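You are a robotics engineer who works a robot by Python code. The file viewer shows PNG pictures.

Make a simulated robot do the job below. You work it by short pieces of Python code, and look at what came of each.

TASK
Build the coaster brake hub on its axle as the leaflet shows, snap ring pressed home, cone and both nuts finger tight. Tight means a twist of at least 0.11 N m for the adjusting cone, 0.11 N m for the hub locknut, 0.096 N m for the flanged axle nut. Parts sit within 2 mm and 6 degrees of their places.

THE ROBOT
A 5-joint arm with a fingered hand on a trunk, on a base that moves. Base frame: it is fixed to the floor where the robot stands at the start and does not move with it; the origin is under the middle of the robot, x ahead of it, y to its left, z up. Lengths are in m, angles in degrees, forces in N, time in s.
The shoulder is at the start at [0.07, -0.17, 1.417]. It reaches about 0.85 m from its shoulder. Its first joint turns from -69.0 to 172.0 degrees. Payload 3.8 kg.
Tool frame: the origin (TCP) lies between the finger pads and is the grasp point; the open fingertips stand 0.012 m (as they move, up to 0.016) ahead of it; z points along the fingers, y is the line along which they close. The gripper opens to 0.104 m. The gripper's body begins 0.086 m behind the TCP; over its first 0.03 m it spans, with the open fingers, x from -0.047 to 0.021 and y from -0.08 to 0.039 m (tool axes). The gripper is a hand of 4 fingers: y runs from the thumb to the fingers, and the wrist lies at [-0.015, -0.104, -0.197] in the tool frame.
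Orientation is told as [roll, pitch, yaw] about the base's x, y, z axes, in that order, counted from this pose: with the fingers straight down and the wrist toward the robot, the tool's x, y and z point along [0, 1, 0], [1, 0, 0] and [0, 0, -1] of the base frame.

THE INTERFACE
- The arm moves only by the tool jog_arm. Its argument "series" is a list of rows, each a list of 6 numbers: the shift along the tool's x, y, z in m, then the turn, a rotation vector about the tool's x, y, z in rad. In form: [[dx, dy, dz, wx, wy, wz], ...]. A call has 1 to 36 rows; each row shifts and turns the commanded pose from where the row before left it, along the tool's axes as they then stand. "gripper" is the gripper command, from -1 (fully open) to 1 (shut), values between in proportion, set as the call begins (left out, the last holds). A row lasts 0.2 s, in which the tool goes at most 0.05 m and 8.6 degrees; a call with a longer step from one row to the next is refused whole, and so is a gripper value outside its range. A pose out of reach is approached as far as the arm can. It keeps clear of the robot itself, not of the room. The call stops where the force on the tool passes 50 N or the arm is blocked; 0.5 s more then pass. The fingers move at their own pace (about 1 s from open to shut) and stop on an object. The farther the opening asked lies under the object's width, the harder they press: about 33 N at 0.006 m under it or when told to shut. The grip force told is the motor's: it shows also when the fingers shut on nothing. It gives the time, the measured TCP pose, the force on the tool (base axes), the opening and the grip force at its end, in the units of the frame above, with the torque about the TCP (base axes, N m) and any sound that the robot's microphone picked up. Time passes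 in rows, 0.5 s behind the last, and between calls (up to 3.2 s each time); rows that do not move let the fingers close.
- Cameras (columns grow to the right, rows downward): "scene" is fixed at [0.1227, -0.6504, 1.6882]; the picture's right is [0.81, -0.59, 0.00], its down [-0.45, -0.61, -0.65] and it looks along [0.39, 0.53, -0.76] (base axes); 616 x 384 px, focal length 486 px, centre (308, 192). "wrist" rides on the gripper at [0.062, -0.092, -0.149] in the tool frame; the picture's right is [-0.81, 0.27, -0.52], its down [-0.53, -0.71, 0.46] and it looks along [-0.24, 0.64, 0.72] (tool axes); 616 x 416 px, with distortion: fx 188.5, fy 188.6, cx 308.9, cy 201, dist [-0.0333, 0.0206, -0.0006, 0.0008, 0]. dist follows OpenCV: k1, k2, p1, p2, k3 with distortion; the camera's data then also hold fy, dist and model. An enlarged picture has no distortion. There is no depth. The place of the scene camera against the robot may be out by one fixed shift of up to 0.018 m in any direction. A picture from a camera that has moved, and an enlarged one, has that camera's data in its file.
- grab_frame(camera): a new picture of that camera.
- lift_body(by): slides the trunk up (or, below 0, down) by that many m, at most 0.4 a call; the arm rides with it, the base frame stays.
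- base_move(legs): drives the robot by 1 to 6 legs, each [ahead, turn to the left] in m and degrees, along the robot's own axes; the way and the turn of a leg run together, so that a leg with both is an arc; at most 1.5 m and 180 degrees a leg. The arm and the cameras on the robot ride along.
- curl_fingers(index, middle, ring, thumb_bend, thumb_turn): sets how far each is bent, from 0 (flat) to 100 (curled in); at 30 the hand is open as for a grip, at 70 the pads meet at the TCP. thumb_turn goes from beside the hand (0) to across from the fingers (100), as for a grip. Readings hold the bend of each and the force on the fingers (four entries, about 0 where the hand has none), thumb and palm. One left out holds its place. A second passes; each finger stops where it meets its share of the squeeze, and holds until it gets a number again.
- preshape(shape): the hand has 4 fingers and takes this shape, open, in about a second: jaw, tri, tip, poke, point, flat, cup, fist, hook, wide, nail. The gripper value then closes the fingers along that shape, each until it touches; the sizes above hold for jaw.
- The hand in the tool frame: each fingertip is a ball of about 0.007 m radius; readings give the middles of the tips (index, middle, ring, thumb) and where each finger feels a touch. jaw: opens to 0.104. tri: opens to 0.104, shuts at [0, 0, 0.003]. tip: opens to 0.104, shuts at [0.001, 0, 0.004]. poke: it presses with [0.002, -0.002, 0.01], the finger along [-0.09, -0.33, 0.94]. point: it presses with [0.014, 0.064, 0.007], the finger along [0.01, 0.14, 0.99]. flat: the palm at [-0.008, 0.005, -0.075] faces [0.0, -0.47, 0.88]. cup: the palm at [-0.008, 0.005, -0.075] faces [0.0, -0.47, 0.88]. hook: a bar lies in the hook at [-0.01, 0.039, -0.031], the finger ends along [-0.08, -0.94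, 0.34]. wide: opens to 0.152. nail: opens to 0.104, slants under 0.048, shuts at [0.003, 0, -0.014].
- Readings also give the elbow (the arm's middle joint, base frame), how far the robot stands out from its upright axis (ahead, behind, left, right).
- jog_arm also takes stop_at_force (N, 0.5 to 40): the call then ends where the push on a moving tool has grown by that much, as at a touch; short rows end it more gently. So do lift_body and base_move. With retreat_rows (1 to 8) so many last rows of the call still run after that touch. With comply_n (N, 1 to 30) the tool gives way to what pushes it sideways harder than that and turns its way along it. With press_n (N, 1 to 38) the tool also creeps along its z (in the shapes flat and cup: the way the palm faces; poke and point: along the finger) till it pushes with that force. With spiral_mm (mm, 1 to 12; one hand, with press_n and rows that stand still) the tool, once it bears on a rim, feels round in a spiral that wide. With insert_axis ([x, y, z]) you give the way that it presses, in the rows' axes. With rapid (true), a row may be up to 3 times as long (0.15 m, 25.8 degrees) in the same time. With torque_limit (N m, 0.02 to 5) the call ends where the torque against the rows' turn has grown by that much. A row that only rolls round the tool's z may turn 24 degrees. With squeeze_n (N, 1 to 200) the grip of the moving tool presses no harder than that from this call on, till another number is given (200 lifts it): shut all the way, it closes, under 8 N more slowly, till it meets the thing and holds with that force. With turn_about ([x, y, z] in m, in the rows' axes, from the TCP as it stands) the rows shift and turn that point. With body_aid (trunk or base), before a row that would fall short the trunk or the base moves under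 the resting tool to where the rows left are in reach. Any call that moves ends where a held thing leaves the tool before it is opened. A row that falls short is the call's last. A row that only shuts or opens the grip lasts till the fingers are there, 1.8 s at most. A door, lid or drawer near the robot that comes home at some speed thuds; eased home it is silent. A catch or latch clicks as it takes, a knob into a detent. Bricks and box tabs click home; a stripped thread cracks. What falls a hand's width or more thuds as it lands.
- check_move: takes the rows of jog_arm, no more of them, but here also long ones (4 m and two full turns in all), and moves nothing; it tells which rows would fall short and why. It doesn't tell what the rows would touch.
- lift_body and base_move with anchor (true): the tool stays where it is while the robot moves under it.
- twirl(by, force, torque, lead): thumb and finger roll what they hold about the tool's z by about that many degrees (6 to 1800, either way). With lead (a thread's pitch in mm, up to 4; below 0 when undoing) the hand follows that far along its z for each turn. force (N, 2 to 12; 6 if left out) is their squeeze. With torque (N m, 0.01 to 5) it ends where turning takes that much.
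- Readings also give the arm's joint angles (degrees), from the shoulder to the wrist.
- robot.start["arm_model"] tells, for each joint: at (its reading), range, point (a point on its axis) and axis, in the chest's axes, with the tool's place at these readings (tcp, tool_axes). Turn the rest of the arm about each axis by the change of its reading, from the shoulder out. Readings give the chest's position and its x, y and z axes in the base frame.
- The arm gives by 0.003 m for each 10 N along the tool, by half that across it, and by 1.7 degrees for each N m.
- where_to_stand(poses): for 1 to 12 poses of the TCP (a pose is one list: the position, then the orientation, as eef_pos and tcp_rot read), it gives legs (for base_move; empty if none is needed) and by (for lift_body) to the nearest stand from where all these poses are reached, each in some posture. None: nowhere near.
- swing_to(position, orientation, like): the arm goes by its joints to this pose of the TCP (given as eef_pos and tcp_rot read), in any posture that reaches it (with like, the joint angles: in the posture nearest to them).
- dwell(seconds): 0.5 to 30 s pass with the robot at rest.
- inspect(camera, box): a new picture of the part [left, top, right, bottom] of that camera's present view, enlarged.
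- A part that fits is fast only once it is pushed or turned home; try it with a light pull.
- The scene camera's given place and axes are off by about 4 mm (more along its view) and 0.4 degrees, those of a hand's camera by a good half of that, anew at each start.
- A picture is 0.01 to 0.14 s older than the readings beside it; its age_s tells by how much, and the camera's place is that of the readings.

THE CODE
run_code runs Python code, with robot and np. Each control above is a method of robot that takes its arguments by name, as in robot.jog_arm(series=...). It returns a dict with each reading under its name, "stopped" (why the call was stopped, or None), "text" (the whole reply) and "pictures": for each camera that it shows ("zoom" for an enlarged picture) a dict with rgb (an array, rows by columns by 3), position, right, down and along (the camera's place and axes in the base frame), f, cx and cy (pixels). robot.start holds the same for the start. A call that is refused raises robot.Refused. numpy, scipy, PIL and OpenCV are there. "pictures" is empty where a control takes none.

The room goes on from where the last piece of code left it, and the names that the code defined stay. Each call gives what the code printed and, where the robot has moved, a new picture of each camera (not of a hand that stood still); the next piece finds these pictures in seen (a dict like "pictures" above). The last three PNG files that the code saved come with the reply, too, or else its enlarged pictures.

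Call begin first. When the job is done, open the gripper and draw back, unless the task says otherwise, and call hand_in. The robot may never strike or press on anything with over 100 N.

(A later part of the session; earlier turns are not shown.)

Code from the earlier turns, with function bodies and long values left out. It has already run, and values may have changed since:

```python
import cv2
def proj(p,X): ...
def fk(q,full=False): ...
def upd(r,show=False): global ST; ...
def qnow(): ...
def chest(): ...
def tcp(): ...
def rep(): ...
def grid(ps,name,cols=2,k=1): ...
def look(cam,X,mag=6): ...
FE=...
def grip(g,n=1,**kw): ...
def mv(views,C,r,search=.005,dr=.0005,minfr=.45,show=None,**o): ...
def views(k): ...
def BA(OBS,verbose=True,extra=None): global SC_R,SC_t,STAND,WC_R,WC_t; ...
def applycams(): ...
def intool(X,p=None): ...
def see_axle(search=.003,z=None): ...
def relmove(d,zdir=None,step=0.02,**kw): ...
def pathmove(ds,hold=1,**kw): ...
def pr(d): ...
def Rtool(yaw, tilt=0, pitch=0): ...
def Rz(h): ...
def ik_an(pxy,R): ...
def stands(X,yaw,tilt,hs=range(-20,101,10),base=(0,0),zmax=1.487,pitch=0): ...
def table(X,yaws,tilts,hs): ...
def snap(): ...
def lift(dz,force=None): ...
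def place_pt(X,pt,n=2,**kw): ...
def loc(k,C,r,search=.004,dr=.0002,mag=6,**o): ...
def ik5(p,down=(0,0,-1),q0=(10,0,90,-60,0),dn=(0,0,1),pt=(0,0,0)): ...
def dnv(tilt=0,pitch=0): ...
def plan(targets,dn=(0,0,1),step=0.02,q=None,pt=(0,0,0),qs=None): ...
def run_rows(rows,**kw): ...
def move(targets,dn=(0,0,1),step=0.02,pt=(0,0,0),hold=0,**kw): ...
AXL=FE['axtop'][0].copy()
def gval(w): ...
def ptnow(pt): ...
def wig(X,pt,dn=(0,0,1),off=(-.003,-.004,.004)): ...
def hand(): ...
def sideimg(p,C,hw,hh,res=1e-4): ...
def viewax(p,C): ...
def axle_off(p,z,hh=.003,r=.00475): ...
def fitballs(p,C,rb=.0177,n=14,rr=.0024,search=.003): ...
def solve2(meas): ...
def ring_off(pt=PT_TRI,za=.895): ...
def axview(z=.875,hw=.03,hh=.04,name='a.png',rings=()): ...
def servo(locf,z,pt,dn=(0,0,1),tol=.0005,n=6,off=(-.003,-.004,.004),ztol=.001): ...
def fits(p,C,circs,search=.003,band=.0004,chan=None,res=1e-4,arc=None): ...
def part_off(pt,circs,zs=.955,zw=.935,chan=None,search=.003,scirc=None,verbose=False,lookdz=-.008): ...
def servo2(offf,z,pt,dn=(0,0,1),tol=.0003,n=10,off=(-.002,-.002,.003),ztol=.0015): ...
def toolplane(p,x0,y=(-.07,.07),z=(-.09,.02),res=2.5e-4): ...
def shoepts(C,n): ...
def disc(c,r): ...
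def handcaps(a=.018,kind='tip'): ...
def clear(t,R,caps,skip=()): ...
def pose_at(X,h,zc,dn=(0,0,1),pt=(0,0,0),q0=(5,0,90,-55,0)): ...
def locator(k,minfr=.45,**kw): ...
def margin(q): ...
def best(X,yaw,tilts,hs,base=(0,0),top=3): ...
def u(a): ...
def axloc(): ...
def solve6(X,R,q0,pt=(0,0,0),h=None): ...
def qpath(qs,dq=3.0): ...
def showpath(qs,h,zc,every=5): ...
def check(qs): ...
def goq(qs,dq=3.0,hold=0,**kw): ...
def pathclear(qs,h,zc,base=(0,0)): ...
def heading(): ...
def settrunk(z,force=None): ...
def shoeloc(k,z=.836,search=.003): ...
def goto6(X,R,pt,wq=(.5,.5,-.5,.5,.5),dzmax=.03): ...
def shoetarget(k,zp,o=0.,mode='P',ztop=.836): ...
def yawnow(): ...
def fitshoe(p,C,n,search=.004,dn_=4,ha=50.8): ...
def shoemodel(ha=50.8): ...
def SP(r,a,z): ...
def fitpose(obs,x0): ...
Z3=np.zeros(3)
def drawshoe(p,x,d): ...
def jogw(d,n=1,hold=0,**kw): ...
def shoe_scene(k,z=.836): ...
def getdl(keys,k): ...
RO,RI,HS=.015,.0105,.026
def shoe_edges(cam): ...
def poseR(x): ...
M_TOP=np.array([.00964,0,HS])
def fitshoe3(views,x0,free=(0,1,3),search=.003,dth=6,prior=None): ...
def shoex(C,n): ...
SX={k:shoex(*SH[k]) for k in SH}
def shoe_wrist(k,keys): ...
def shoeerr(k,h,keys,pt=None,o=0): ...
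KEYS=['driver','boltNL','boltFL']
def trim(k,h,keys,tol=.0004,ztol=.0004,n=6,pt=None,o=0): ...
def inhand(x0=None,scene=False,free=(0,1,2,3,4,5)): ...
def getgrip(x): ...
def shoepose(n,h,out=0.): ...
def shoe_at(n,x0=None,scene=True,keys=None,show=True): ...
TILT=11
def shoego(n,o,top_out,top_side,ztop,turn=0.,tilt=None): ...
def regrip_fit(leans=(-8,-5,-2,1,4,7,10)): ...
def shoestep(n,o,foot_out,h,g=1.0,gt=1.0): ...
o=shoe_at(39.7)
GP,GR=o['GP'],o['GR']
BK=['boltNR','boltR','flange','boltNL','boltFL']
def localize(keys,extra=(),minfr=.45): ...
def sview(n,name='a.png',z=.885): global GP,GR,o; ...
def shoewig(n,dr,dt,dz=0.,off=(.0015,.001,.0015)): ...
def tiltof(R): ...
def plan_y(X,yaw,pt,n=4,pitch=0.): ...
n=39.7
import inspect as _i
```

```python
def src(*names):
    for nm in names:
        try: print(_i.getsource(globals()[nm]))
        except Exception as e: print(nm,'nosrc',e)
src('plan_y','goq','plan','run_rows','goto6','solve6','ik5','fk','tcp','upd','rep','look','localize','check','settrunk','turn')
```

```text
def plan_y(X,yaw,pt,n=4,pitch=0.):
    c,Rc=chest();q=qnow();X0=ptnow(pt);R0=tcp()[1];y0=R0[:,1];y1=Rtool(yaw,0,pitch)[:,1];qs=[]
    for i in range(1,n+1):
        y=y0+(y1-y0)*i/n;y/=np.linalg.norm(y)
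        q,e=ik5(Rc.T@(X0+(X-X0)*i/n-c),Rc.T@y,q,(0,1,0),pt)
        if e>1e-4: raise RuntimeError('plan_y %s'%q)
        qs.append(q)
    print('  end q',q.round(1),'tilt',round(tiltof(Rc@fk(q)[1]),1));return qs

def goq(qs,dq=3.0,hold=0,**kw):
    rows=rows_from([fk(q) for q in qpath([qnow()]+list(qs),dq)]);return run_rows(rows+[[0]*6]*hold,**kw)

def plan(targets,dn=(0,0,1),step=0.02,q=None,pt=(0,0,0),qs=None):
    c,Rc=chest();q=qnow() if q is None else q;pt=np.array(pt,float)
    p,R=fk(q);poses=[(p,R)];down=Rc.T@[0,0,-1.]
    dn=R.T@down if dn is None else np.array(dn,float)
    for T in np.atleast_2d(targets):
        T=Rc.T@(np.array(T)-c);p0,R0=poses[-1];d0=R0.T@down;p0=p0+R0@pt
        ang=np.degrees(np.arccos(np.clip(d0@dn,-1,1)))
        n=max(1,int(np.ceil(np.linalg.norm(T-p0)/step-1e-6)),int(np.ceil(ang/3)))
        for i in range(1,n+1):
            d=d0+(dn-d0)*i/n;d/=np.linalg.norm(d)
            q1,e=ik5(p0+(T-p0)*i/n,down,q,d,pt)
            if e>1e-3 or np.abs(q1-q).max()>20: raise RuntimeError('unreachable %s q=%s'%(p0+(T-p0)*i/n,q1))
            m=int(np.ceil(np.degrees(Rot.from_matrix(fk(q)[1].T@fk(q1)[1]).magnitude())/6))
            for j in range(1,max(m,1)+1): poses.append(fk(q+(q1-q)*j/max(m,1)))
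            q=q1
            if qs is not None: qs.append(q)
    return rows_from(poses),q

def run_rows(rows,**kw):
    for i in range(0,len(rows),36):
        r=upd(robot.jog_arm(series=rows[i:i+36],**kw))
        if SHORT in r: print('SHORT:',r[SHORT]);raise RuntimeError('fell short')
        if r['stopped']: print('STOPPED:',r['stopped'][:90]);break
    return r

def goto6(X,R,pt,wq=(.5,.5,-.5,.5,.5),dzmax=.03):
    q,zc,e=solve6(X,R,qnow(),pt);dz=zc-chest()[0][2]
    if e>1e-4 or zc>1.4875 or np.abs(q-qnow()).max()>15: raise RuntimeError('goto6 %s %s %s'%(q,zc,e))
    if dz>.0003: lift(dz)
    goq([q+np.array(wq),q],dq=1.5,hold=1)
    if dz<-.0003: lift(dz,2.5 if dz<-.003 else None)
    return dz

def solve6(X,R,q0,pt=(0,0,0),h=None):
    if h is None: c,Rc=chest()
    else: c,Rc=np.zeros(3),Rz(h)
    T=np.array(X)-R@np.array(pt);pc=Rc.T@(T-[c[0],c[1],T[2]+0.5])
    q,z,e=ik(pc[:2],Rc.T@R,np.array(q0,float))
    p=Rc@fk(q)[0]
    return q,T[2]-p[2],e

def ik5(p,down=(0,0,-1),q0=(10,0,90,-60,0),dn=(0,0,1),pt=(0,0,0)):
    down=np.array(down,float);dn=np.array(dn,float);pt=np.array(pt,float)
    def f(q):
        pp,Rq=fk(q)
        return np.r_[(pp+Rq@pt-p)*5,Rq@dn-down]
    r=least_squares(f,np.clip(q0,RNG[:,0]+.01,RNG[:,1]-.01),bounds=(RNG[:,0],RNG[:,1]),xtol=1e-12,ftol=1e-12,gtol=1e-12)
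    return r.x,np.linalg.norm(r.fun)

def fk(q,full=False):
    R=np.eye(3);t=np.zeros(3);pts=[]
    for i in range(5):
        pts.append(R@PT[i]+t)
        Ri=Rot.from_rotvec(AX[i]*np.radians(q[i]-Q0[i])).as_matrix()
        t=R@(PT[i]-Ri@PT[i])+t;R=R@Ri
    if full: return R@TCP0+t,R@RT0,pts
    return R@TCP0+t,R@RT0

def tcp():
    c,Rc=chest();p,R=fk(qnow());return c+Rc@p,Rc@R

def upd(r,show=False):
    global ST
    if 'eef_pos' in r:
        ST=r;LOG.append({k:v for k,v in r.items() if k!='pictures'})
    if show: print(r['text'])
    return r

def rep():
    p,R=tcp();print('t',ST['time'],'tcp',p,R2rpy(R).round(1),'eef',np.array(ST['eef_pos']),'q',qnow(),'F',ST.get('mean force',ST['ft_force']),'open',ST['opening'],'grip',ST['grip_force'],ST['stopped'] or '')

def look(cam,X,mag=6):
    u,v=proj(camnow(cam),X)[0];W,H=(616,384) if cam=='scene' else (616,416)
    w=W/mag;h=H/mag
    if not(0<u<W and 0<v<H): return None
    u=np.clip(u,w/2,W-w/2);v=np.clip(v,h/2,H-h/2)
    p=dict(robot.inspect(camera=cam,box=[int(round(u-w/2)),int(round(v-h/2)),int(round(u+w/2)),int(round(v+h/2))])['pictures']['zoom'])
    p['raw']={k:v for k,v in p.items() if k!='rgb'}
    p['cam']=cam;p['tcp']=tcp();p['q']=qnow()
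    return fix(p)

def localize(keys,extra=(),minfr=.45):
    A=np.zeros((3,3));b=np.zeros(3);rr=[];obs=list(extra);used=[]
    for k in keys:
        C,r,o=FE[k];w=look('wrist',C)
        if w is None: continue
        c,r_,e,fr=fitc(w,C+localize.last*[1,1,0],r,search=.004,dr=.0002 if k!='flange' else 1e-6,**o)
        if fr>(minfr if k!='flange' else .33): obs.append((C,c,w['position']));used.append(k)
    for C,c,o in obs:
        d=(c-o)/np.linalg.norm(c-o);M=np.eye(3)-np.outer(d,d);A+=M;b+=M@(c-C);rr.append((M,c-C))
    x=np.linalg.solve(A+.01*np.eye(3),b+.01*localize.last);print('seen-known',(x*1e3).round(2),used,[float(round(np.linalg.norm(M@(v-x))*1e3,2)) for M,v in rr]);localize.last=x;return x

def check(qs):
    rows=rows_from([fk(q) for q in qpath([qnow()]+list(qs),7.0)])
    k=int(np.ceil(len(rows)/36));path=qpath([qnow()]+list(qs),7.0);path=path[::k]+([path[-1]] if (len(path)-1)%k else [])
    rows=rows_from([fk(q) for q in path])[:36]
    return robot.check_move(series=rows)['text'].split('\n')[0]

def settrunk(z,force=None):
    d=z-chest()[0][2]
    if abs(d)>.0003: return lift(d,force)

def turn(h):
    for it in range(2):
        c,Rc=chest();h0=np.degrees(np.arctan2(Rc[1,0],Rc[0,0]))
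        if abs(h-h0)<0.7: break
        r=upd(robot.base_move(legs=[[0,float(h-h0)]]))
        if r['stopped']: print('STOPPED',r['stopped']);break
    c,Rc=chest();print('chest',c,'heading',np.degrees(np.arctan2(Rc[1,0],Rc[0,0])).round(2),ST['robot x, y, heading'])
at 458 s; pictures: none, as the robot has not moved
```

```python
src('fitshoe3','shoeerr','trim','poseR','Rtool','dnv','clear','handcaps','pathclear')
print(BK, KEYS, TILT); print({k:v for k,v in FE.items()}); print(SX)
o=sview(39.7)
```

```text
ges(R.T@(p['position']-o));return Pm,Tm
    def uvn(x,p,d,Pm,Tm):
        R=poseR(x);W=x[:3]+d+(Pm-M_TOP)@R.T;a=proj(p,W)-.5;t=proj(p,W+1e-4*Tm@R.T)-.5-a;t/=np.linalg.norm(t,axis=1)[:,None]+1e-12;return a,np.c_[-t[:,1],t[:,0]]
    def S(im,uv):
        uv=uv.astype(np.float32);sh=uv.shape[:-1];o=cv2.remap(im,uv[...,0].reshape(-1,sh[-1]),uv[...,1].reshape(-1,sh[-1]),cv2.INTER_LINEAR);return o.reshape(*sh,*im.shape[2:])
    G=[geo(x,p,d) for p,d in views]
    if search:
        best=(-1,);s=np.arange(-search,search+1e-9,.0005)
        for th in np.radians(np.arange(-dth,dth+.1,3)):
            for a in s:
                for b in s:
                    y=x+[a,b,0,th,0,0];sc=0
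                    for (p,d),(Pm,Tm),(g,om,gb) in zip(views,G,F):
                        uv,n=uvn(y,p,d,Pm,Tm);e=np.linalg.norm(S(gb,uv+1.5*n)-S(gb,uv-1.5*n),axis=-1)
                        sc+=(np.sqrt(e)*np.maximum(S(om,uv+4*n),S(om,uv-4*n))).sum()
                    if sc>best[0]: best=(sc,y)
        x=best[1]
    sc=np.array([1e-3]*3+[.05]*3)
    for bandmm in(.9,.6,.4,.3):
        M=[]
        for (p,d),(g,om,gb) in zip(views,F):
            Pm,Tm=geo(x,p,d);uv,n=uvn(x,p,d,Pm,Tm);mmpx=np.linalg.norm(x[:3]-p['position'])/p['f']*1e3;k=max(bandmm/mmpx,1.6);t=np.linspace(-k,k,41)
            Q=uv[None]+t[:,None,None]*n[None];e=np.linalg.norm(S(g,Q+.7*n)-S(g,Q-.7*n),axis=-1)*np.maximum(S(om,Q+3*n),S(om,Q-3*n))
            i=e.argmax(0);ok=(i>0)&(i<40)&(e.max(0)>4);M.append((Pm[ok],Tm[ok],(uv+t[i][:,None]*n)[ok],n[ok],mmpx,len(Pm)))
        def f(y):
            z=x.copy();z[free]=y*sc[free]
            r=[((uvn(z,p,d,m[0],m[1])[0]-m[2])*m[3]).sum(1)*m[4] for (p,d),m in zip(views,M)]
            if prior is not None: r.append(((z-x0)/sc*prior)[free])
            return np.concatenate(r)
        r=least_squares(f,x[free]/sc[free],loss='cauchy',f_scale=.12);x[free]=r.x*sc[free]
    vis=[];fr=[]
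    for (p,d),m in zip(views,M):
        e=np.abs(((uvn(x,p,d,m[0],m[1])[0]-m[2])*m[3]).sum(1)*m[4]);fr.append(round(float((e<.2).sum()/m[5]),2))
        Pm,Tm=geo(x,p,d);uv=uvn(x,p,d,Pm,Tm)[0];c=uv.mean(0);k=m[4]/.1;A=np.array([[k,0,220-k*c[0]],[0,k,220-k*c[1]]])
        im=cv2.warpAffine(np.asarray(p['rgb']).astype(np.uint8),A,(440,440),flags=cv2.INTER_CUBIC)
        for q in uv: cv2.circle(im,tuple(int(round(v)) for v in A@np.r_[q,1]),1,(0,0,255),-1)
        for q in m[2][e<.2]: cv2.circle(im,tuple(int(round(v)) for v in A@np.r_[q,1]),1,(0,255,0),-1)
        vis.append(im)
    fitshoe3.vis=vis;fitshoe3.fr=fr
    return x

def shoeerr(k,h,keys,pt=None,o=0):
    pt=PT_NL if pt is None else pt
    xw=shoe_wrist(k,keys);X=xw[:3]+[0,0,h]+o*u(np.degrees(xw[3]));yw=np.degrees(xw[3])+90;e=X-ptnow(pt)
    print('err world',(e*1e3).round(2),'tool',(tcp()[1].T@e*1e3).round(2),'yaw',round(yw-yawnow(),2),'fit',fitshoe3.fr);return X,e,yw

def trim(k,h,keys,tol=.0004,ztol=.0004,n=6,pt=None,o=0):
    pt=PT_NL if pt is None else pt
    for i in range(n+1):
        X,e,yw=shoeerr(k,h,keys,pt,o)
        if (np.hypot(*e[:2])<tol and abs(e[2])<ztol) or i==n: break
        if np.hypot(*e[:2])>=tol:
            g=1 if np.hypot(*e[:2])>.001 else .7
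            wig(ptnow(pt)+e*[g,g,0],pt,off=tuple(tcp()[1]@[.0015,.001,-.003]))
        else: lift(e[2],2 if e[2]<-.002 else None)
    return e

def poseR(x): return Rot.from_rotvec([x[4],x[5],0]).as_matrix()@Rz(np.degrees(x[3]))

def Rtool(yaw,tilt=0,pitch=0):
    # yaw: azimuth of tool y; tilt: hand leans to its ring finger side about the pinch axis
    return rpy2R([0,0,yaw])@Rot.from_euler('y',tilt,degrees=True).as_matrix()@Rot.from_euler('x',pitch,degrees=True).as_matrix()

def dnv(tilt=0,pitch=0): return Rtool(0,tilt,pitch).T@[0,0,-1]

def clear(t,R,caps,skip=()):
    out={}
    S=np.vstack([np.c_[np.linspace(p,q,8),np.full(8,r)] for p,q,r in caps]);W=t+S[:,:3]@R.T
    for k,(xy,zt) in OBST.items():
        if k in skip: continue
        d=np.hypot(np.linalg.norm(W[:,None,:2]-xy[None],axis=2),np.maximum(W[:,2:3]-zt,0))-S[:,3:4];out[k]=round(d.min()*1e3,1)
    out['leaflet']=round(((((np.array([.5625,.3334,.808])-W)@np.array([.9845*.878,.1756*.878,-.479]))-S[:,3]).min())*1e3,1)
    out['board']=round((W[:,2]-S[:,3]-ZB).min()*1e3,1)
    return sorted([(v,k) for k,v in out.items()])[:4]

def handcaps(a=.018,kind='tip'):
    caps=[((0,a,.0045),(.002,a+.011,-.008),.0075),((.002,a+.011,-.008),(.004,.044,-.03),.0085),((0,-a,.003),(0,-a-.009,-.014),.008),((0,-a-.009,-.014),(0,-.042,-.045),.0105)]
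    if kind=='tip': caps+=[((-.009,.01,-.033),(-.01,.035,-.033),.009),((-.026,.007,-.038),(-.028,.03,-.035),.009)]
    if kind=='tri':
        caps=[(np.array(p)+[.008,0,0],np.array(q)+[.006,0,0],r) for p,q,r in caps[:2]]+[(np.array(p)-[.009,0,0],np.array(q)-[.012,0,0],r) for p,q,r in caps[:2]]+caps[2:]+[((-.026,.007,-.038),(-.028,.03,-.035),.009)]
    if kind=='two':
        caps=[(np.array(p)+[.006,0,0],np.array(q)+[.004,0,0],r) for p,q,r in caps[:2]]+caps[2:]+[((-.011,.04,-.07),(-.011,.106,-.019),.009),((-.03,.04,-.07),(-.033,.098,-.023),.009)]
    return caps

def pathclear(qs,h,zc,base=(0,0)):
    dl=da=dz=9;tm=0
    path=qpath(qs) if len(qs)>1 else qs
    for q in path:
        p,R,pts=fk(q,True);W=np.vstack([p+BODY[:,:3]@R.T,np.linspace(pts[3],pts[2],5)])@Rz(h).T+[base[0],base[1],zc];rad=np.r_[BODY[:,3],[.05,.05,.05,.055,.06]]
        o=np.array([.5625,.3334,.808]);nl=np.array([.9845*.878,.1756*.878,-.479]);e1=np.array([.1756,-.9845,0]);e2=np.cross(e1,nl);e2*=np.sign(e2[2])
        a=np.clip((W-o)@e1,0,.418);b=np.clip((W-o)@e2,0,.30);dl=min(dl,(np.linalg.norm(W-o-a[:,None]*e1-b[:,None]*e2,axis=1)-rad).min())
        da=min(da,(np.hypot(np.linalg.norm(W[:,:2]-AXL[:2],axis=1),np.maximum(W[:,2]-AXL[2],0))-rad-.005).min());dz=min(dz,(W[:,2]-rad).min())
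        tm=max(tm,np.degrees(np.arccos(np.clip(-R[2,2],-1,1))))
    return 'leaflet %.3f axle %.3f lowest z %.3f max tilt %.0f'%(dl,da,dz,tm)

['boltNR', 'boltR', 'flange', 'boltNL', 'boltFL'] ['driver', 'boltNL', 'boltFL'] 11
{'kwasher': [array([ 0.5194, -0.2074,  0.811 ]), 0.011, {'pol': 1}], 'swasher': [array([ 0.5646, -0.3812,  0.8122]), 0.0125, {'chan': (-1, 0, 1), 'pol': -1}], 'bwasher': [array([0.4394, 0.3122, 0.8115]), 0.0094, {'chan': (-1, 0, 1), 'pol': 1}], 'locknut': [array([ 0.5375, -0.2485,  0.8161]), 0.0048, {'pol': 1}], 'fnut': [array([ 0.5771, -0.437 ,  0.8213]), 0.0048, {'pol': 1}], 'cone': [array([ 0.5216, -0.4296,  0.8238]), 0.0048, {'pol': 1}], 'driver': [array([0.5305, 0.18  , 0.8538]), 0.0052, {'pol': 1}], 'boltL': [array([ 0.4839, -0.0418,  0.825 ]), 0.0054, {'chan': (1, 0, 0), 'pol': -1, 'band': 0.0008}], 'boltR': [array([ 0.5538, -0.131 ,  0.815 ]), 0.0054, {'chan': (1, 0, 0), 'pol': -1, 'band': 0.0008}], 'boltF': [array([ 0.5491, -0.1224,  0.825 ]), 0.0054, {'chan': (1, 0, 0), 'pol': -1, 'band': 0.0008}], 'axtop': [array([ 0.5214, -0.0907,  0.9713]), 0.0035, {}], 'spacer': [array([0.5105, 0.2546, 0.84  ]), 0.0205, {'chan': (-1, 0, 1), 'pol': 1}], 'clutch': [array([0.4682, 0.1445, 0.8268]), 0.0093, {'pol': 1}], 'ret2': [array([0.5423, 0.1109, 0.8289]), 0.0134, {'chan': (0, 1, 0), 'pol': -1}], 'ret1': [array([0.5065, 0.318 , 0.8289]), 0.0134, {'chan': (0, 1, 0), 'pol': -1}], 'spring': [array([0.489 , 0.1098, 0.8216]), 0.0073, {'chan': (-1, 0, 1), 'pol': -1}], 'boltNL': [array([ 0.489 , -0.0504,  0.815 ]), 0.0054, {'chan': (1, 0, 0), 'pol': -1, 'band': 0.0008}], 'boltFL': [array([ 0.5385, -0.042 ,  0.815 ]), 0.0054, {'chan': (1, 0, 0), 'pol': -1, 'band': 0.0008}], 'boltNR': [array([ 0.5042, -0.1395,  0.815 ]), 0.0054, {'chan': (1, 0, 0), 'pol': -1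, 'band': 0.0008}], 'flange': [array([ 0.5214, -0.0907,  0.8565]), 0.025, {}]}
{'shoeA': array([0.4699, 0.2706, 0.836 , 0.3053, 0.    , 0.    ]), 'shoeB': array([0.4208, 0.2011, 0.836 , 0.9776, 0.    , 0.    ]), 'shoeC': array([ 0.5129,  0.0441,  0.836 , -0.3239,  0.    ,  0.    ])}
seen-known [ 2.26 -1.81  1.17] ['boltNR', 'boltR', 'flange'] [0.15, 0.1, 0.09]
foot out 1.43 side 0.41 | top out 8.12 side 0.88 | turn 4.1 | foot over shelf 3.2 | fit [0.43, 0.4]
at 458 s; pictures: a.png
```

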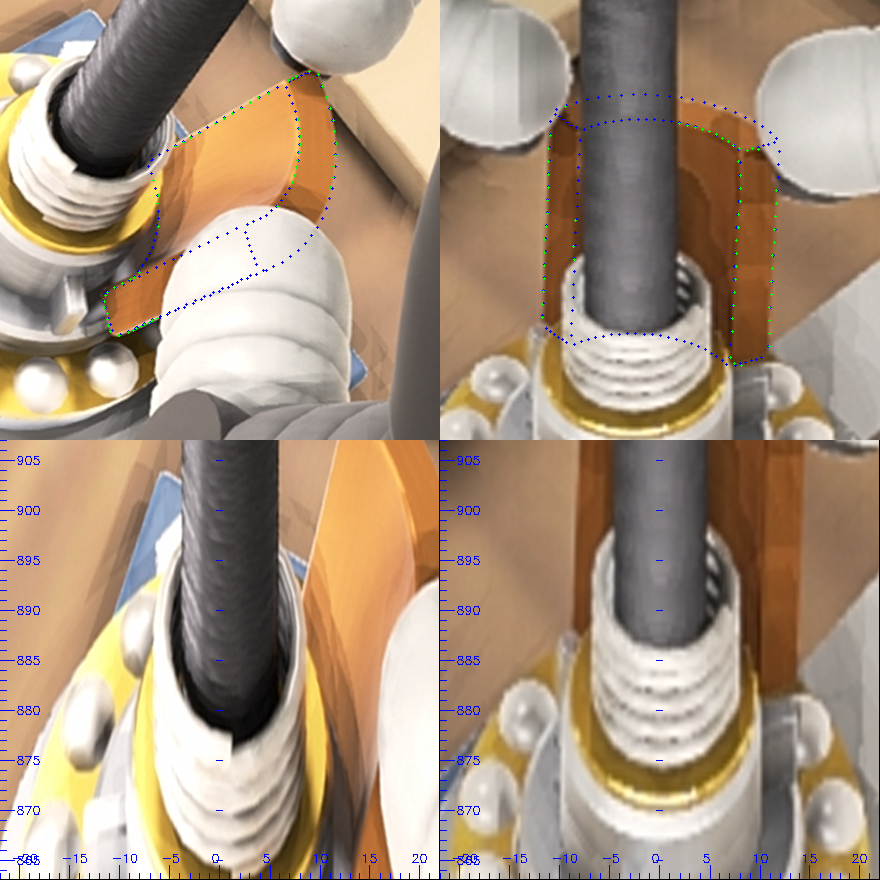

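```python
qs=plan_y(ptnow(GP)-.004*u(39.7)-.0004*u(129.7), yawnow()-4, GP)
r=goq(qs,dq=0.7,hold=1);rep()
try:
    o=sview(39.7)
except Exception as e: print(e)
print(GP,GR)
```

```text
end q [-58.6 136.4  83.3  63.9  55.3] tilt 12.5
t 460.3 tcp [ 0.5325 -0.0822  0.8894] [ 12.4  -0.5 127.8] eef [ 0.532  -0.083   0.8875] q [-58.1 136.1  83.3  64.5  55.2] F [0.1, -0.4, 0.2] open 0.0176 grip 4.4 
seen-known [ 1.41 -1.43  1.2 ] ['boltNR', 'boltR', 'flange'] [0.11, 0.09, 0.07]
foot out -1.81 side -0.08 | top out 3.50 side -0.17 | turn -3.1 | foot over shelf 3.5 | fit [0.33, 0.31]
[ 0.0028 -0.0016 -0.0099] [[-0.9997 -0.023   0.0102]
 [-0.0229  0.9997  0.0119]
 [-0.0105  0.0117 -0.9999]]
at 460 s; pictures: scene, wrist, a.png
```

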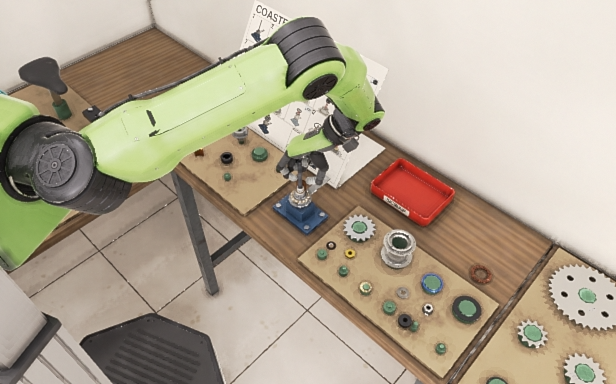

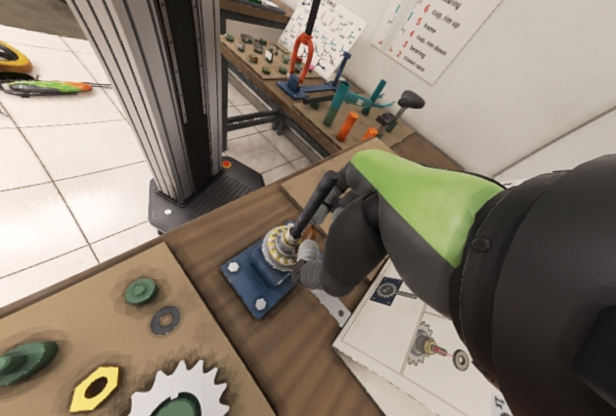

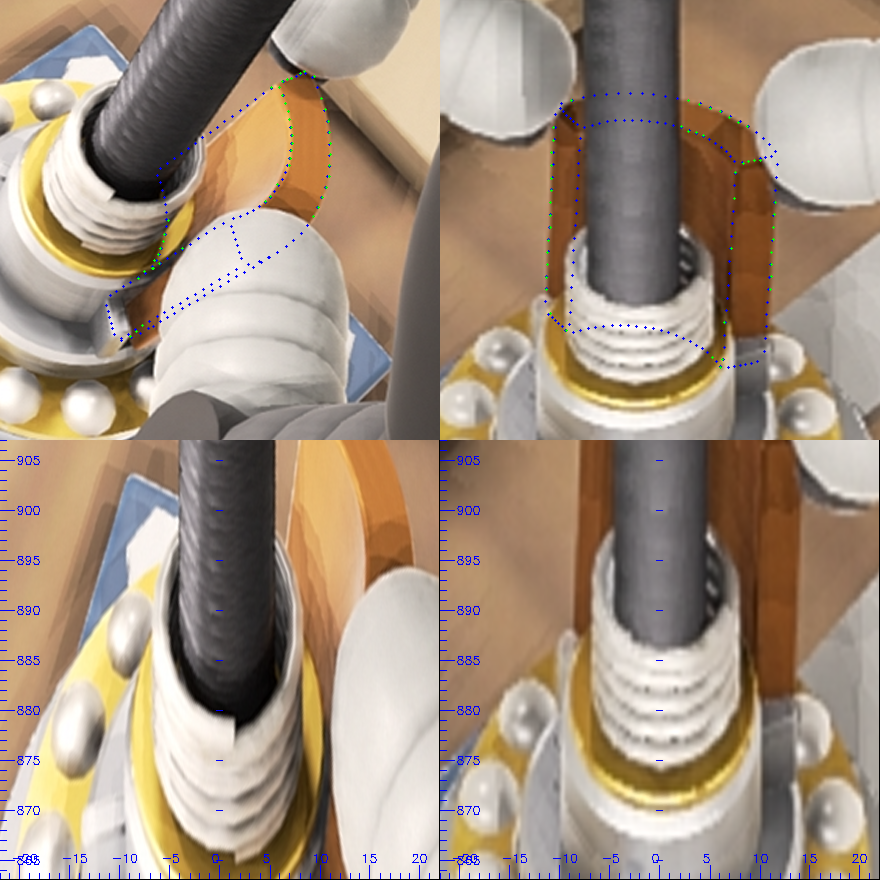

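```python
GP,GR=regrip_fit()
o=sview(39.7)
print(GP,GR)
```

```text
shoe in tool [ 2.86 -1.49 -9.71] up in tool [ 6.2 -0.2] fit 0.44
seen-known [ 1.41 -1.42  1.18] ['boltNR', 'boltR', 'flange'] [0.12, 0.09, 0.08]
foot out 0.28 side -0.09 | top out 3.64 side 0.32 | turn -2.7 | foot over shelf 2.5 | fit [0.37, 0.28]
[ 0.0026 -0.0011 -0.0092] [[-0.9961 -0.0187  0.0864]
 [-0.0163  0.9994  0.0289]
 [-0.0869  0.0274 -0.9958]]
at 460 s; pictures: a.png
```

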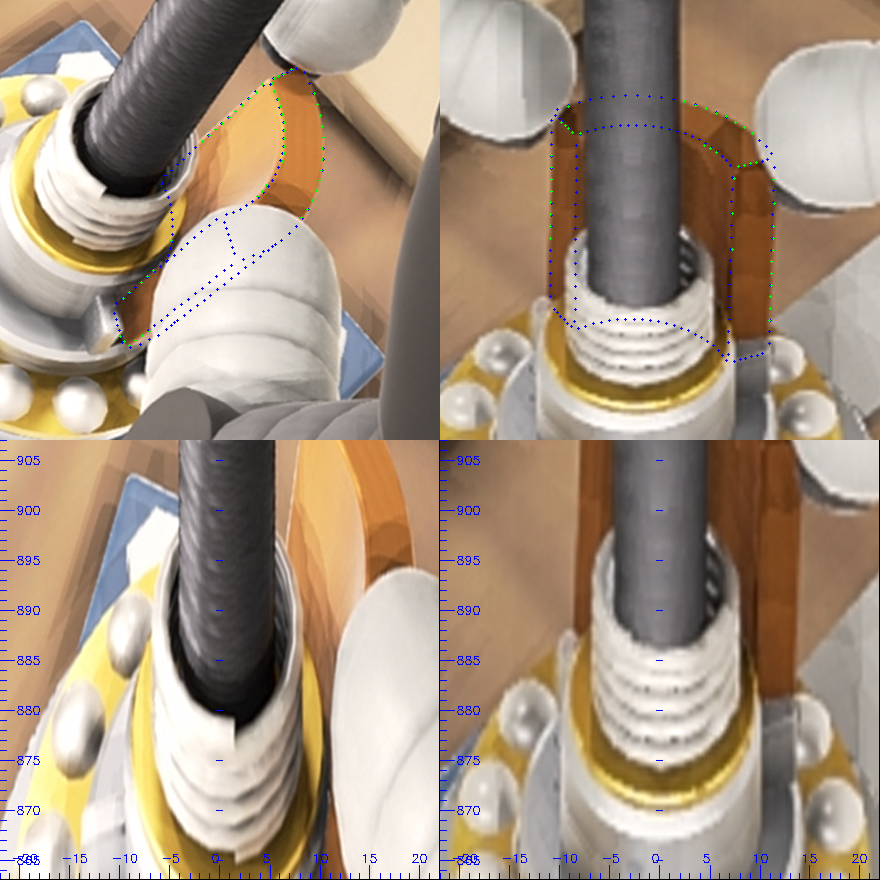

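```python
qs=plan_y(ptnow(GP)-.003*u(39.7), yawnow()+1.5, GP)
r=goq(qs,dq=0.7,hold=1);rep()
GP,GR=regrip_fit(leans=(4,7,10,13,16))
o=sview(39.7)
```

```text
end q [-60.6 138.7  80.6  68.4  56.7] tilt 16.7
t 462.4 tcp [ 0.5294 -0.0844  0.8886] [ 17.    0.2 129.2] eef [ 0.529  -0.0846  0.8871] q [-60.8 138.9  80.5  68.4  56.9] F [-0.2, 0.2, 0.2] open 0.0175 grip 3.9 
shoe in tool [ 3.19 -1.39 -9.07] up in tool [17.2 -1.3] fit 0.29
seen-known [ 1.48 -1.59  1.37] ['boltNR', 'boltR', 'flange'] [0.14, 0.15, 0.12]
foot out 2.31 side 0.73 | top out -0.01 side 0.32 | turn -0.0 | foot over shelf 1.6 | fit [0.29, 0.45]
at 462 s; pictures: scene, wrist, a.png
```

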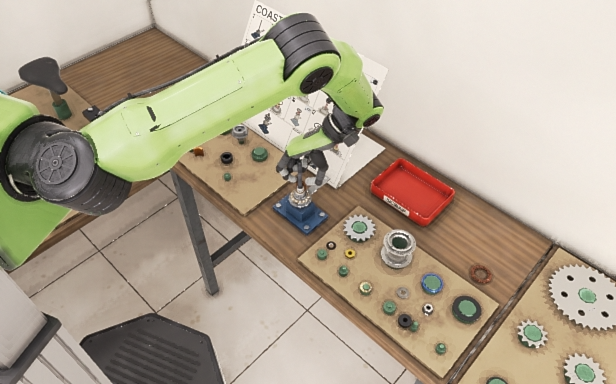

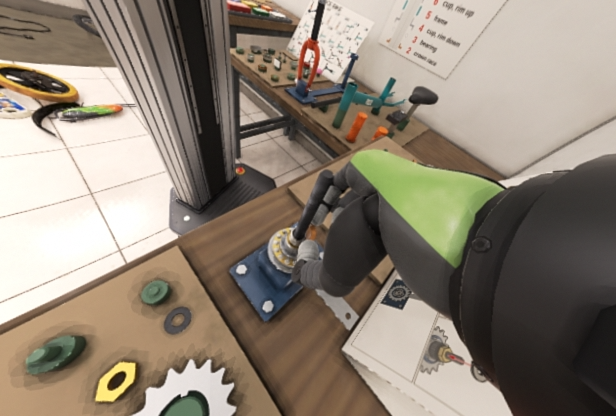

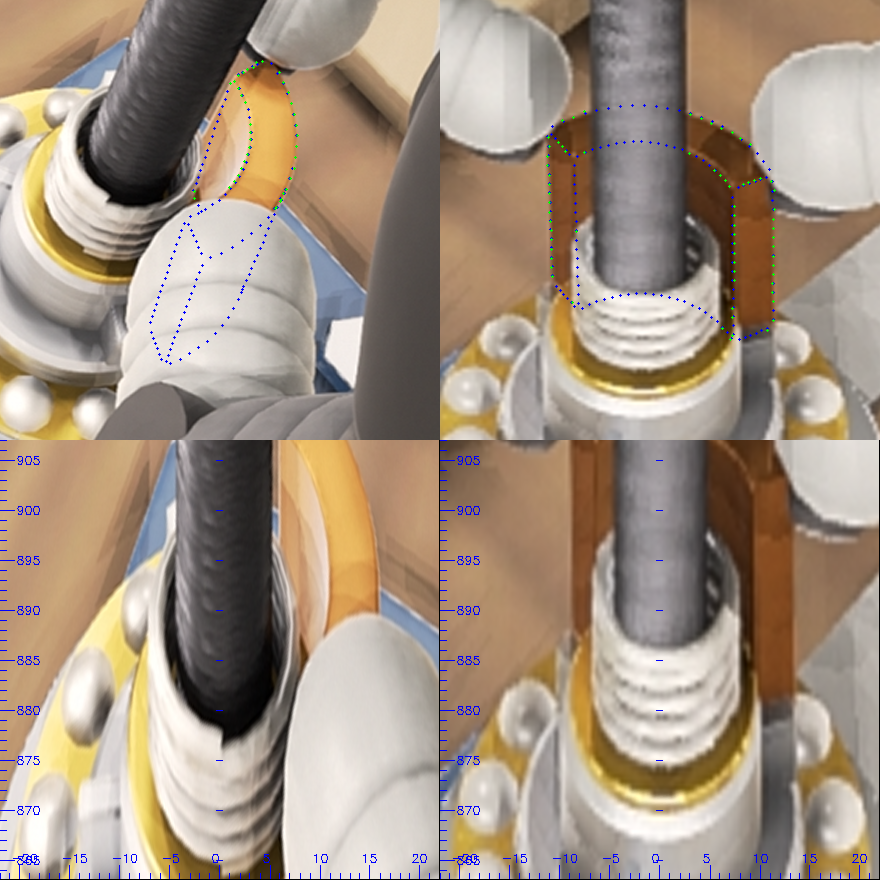

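```python
w=o['ps'][0][0];s=o['ps'][1][0];dl=o['dl']
def drawshoe(p,x,d,k=2,col=(0,0,255)):
    im=cv2.resize(np.asarray(p['rgb']).astype(np.uint8),None,fx=k,fy=k,interpolation=cv2.INTER_CUBIC)
    R=poseR(x)
    pts=[]
    for r in (.0105,.015):
        for a in (-50.8,50.8):
            for z in np.linspace(0,HS,14): pts.append([r*np.cos(np.radians(a)),r*np.sin(np.radians(a)),z])
        for a in np.linspace(-50.8,50.8,16):
            for z in (0,HS): pts.append([r*np.cos(np.radians(a)),r*np.sin(np.radians(a)),z])
    W=x[:3]+d+(np.array(pts)-M_TOP)@R.T
    for q in proj(p,W): cv2.circle(im,(int(q[0]*k),int(q[1]*k)),1,col,-1)
    return im
print(M_TOP,HS)
xs=o['x'].copy();xs[4:]=0
ims=[]
for x_ in (o['x'],xs):
    a=drawshoe(w,x_,dl,3);c=proj(w,x_[:3]+dl-[0,0,.012])[0]*3;ims.append(a[max(0,int(c[1])-300):int(c[1])+300,int(c[0])-300:int(c[0])+300])
for x_ in (o['x'],xs):
    a=drawshoe(s,x_,Z3,5);c=proj(s,x_[:3]-[0,0,.012])[0]*5;ims.append(a[max(0,int(c[1])-300):int(c[1])+300,int(c[0])-300:int(c[0])+300])
grid(ims,'a.png')
```

```text
[0.0096 0.     0.026 ] 0.026
at 462 s; pictures: a.png
```

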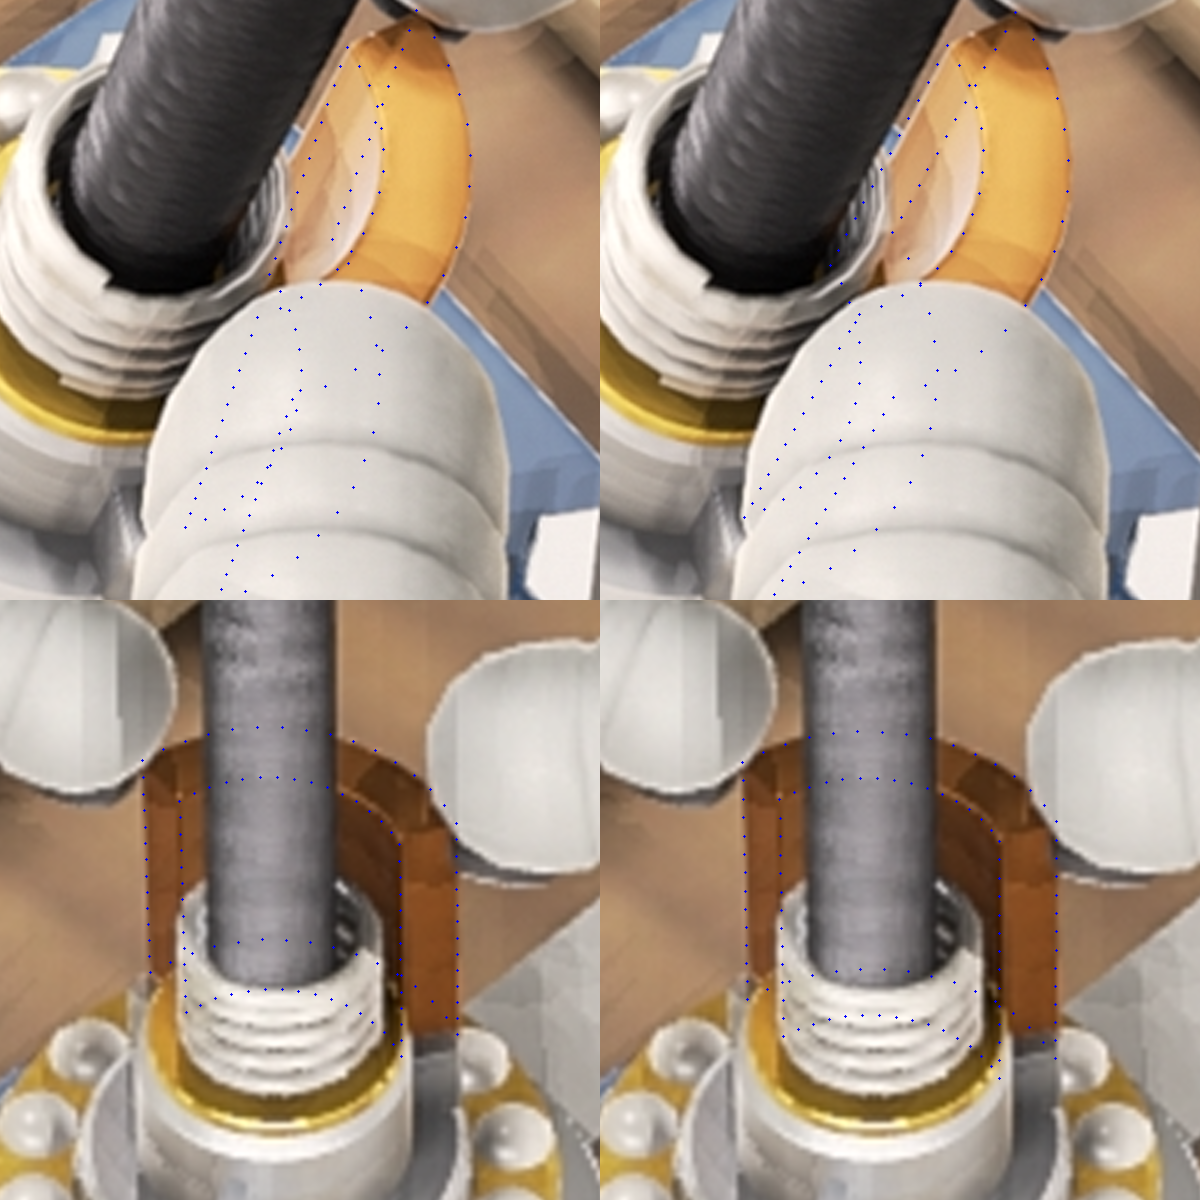

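```python
GP,GR=getgrip(xs+np.r_[dl,0,0,0])
lift(-.002,1.5);rep()
o=sview(39.7)
```

```text
t 463.2 tcp [ 0.529  -0.0839  0.8872] [ 16.9   0.3 129.3] eef [ 0.5295 -0.0842  0.8853] q [-60.9 139.   80.7  68.   56.8] F [-0.1, 0.3, 0.6] open 0.0175 grip 3.6 
seen-known [ 1.27 -1.15  0.64] ['boltNR', 'boltR', 'flange', 'boltFL'] [0.26, 0.09, 0.12, 0.25]
foot out 2.70 side 1.02 | top out -0.19 side 0.83 | turn -0.3 | foot over shelf 0.2 | fit [0.24, 0.39]
at 463 s; pictures: scene, wrist, a.png
```

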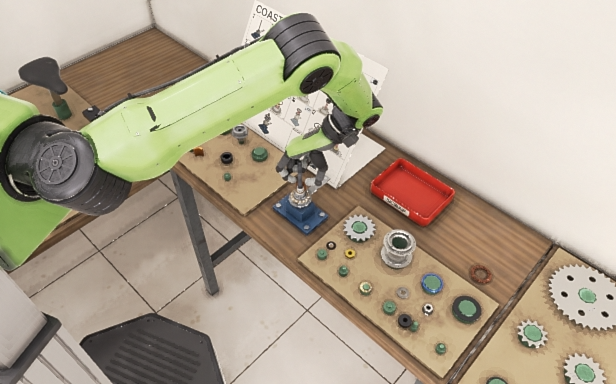

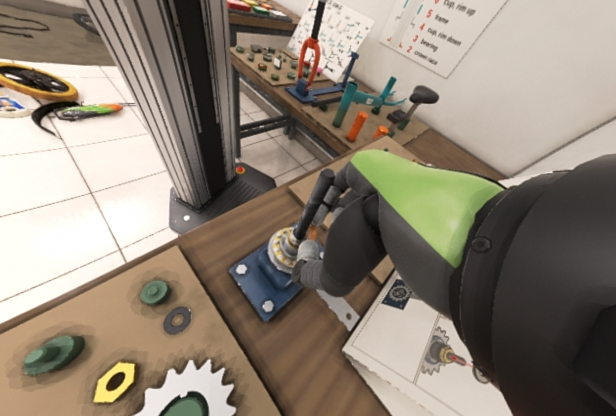

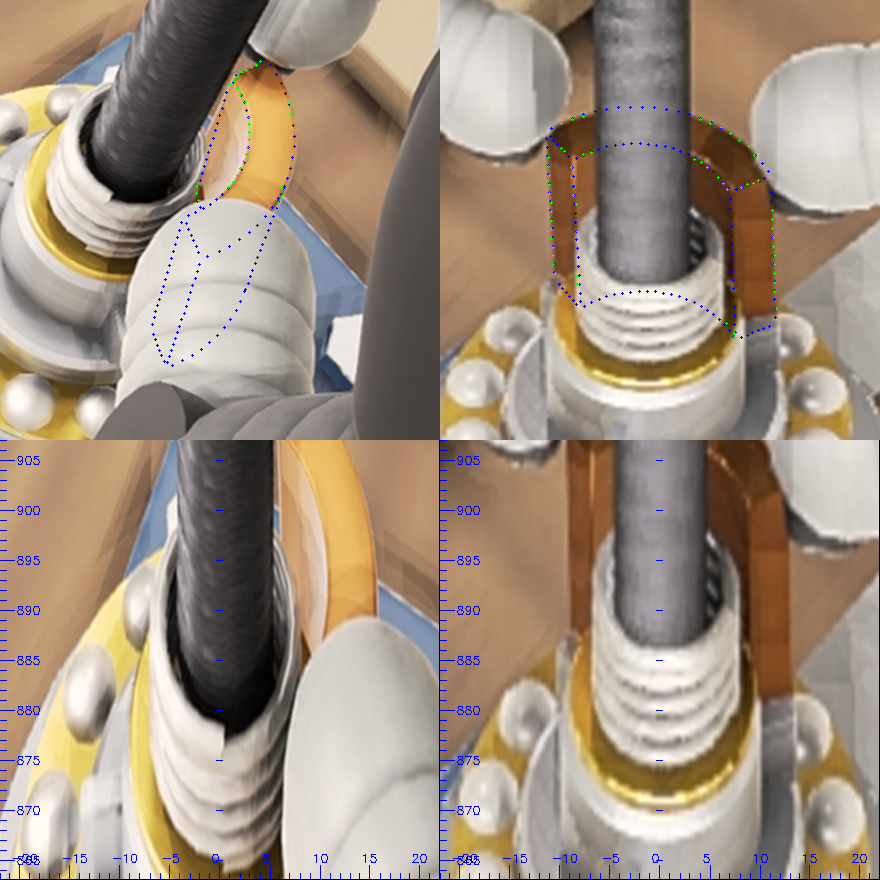

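```python
r=upd(robot.dwell(seconds=1));print(r.get('mean force'))
lift(-.001,1.5);r=upd(robot.dwell(seconds=1));rep()
dl=localize(BK);xs2=o['x'].copy();xs2[4:]=0
w=look('wrist',xs2[:3]-[0,0,.012]);s=look('scene',xs2[:3]-[0,0,.012])
x=fitshoe3([(w,dl),(s,Z3)],xs2,free=[0,1,2,3],search=0);print(x,(x[:3]-AXL)@u(39.7)-.00964,(x[:3]-AXL)@u(129.7),np.degrees(x[3]),fitshoe3.fr)
grid(fitshoe3.vis,'a.png')
```

```text
[0.06, 0.11, -0.2]
t 466.2 tcp [ 0.5295 -0.0843  0.8865] [ 16.8   0.4 129.4] eef [ 0.5298 -0.0851  0.8845] q [-61.  139.   80.6  67.9  56.7] F [0.25, -0.17, 1.06] open 0.0176 grip 4.0 
seen-known [ 1.93 -1.17  1.15] ['boltNR', 'boltR', 'flange'] [0.19, 0.02, 0.2]
[ 0.5282 -0.0849  0.8951  0.6784  0.      0.    ] -0.000659717564317229 0.00010982834145718649 38.86923317714882 [0.17, 0.35]
at 466 s; pictures: scene, wrist, a.png
```

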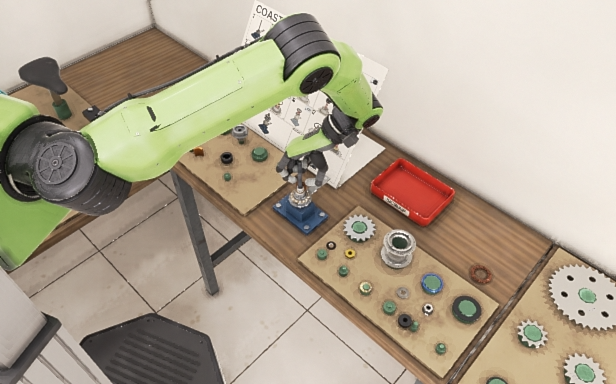

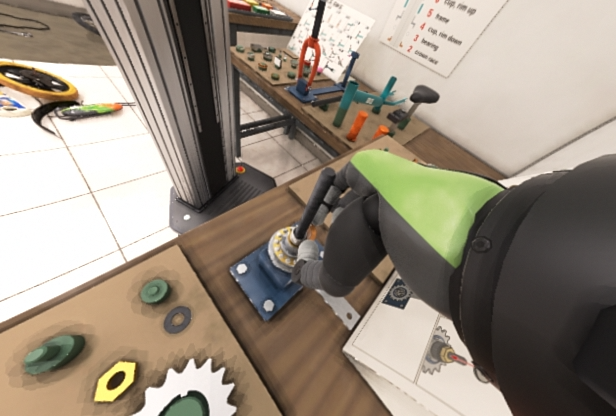

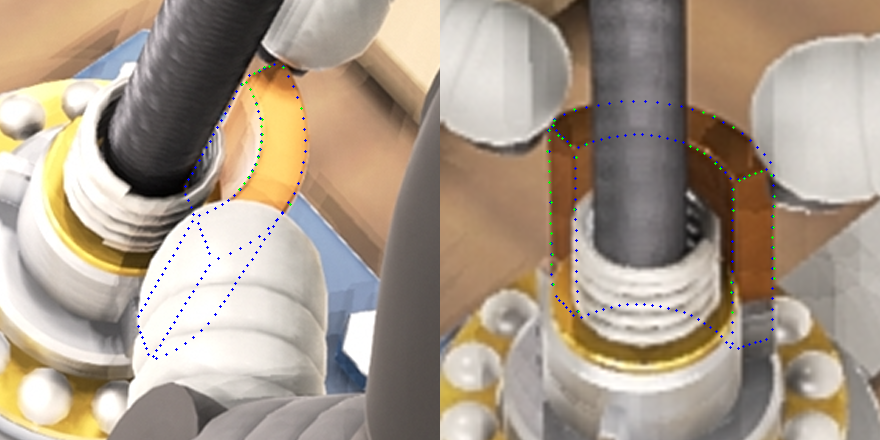

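```python
grip(gval(.028),2);rep()
def seated(n,name='a.png',keys=None):
    dl=localize(keys or BK);x0=np.r_[AXL[:2]+.00964*u(n)[:2],.8953,np.radians(n),0,0]
    w=look('wrist',x0[:3]+dl-[0,0,.012]);s=look('scene',x0[:3]-[0,0,.012])
    x=fitshoe3([(w,dl),(s,Z3)],x0,free=[0,1,2,3],search=.001,dth=3);print('out %.2f side %.2f top %.4f turn %.1f'%(((x[:3]-AXL)@u(n)-.00964)*1e3,(x[:3]-AXL)@u(n+90)*1e3,x[2],(np.degrees(x[3])-n+180)%360-180),fitshoe3.fr)
    grid(fitshoe3.vis,name);return x
x=seated(39.7)
```

```text
t 467.6 tcp [ 0.5292 -0.0846  0.8859] [ 16.9   0.4 129.4] eef [ 0.5298 -0.0852  0.8841] q [-61.1 139.   80.6  67.9  56.7] F [-0.1, -0.19, 0.41] open 0.0277 grip 0.0 
seen-known [ 1.48 -1.43  0.77] ['boltNR', 'boltR', 'flange'] [0.15, 0.02, 0.14]
out 0.26 side 0.22 top 0.8950 turn -0.5 [0.32, 0.42]
at 468 s; pictures: scene, wrist, a.png
```

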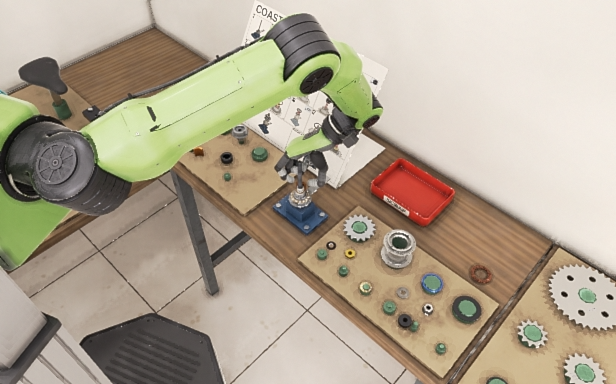

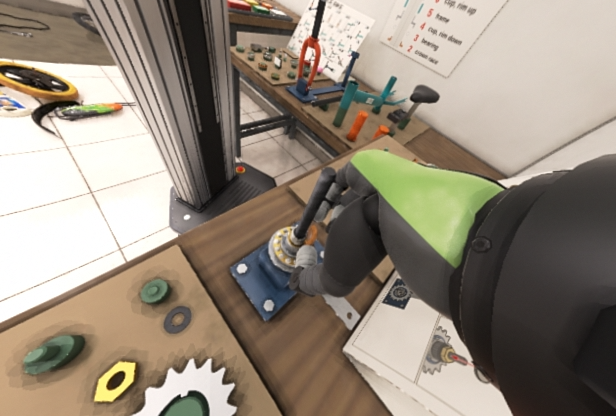

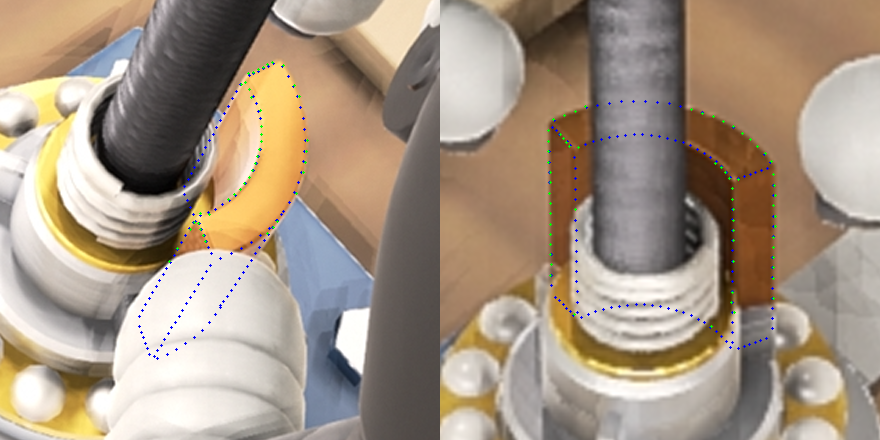

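```python
lift(.015,2);rep()
lift(.10,3);rep()
x=seated(39.7);print(chest(),heading())
```

```text
t 469.1 tcp [ 0.5296 -0.0846  0.8986] [ 16.8   0.2 129.3] eef [ 0.5301 -0.0847  0.8997] q [-60.8 138.9  80.6  68.2  56.8] F [-0.8, 0.6, 0.9] open 0.0277 grip 0.0 
t 476.0 tcp [ 0.5292 -0.0851  1.0007] [ 16.9   0.2 129.3] eef [ 0.5293 -0.0854  1.0002] q [-60.9 138.9  80.6  68.2  56.8] F [0.4, -0.5, -0.9] open 0.0277 grip 0.1 
seen-known [ 1.18 -2.05  0.32] ['boltNR', 'boltR', 'flange'] [0.13, 0.07, 0.07]
out 0.23 side 0.16 top 0.8948 turn -0.1 [0.38, 0.45]
(array([ 0.0005, -0.0004,  1.2992]), array([[ 0.8521, -0.5233,  0.0002],
       [ 0.5233,  0.8521, -0.0002],
       [-0.0001,  0.0003,  1.    ]])) 31.555326011479355
at 476 s; pictures: scene, wrist, a.png
```

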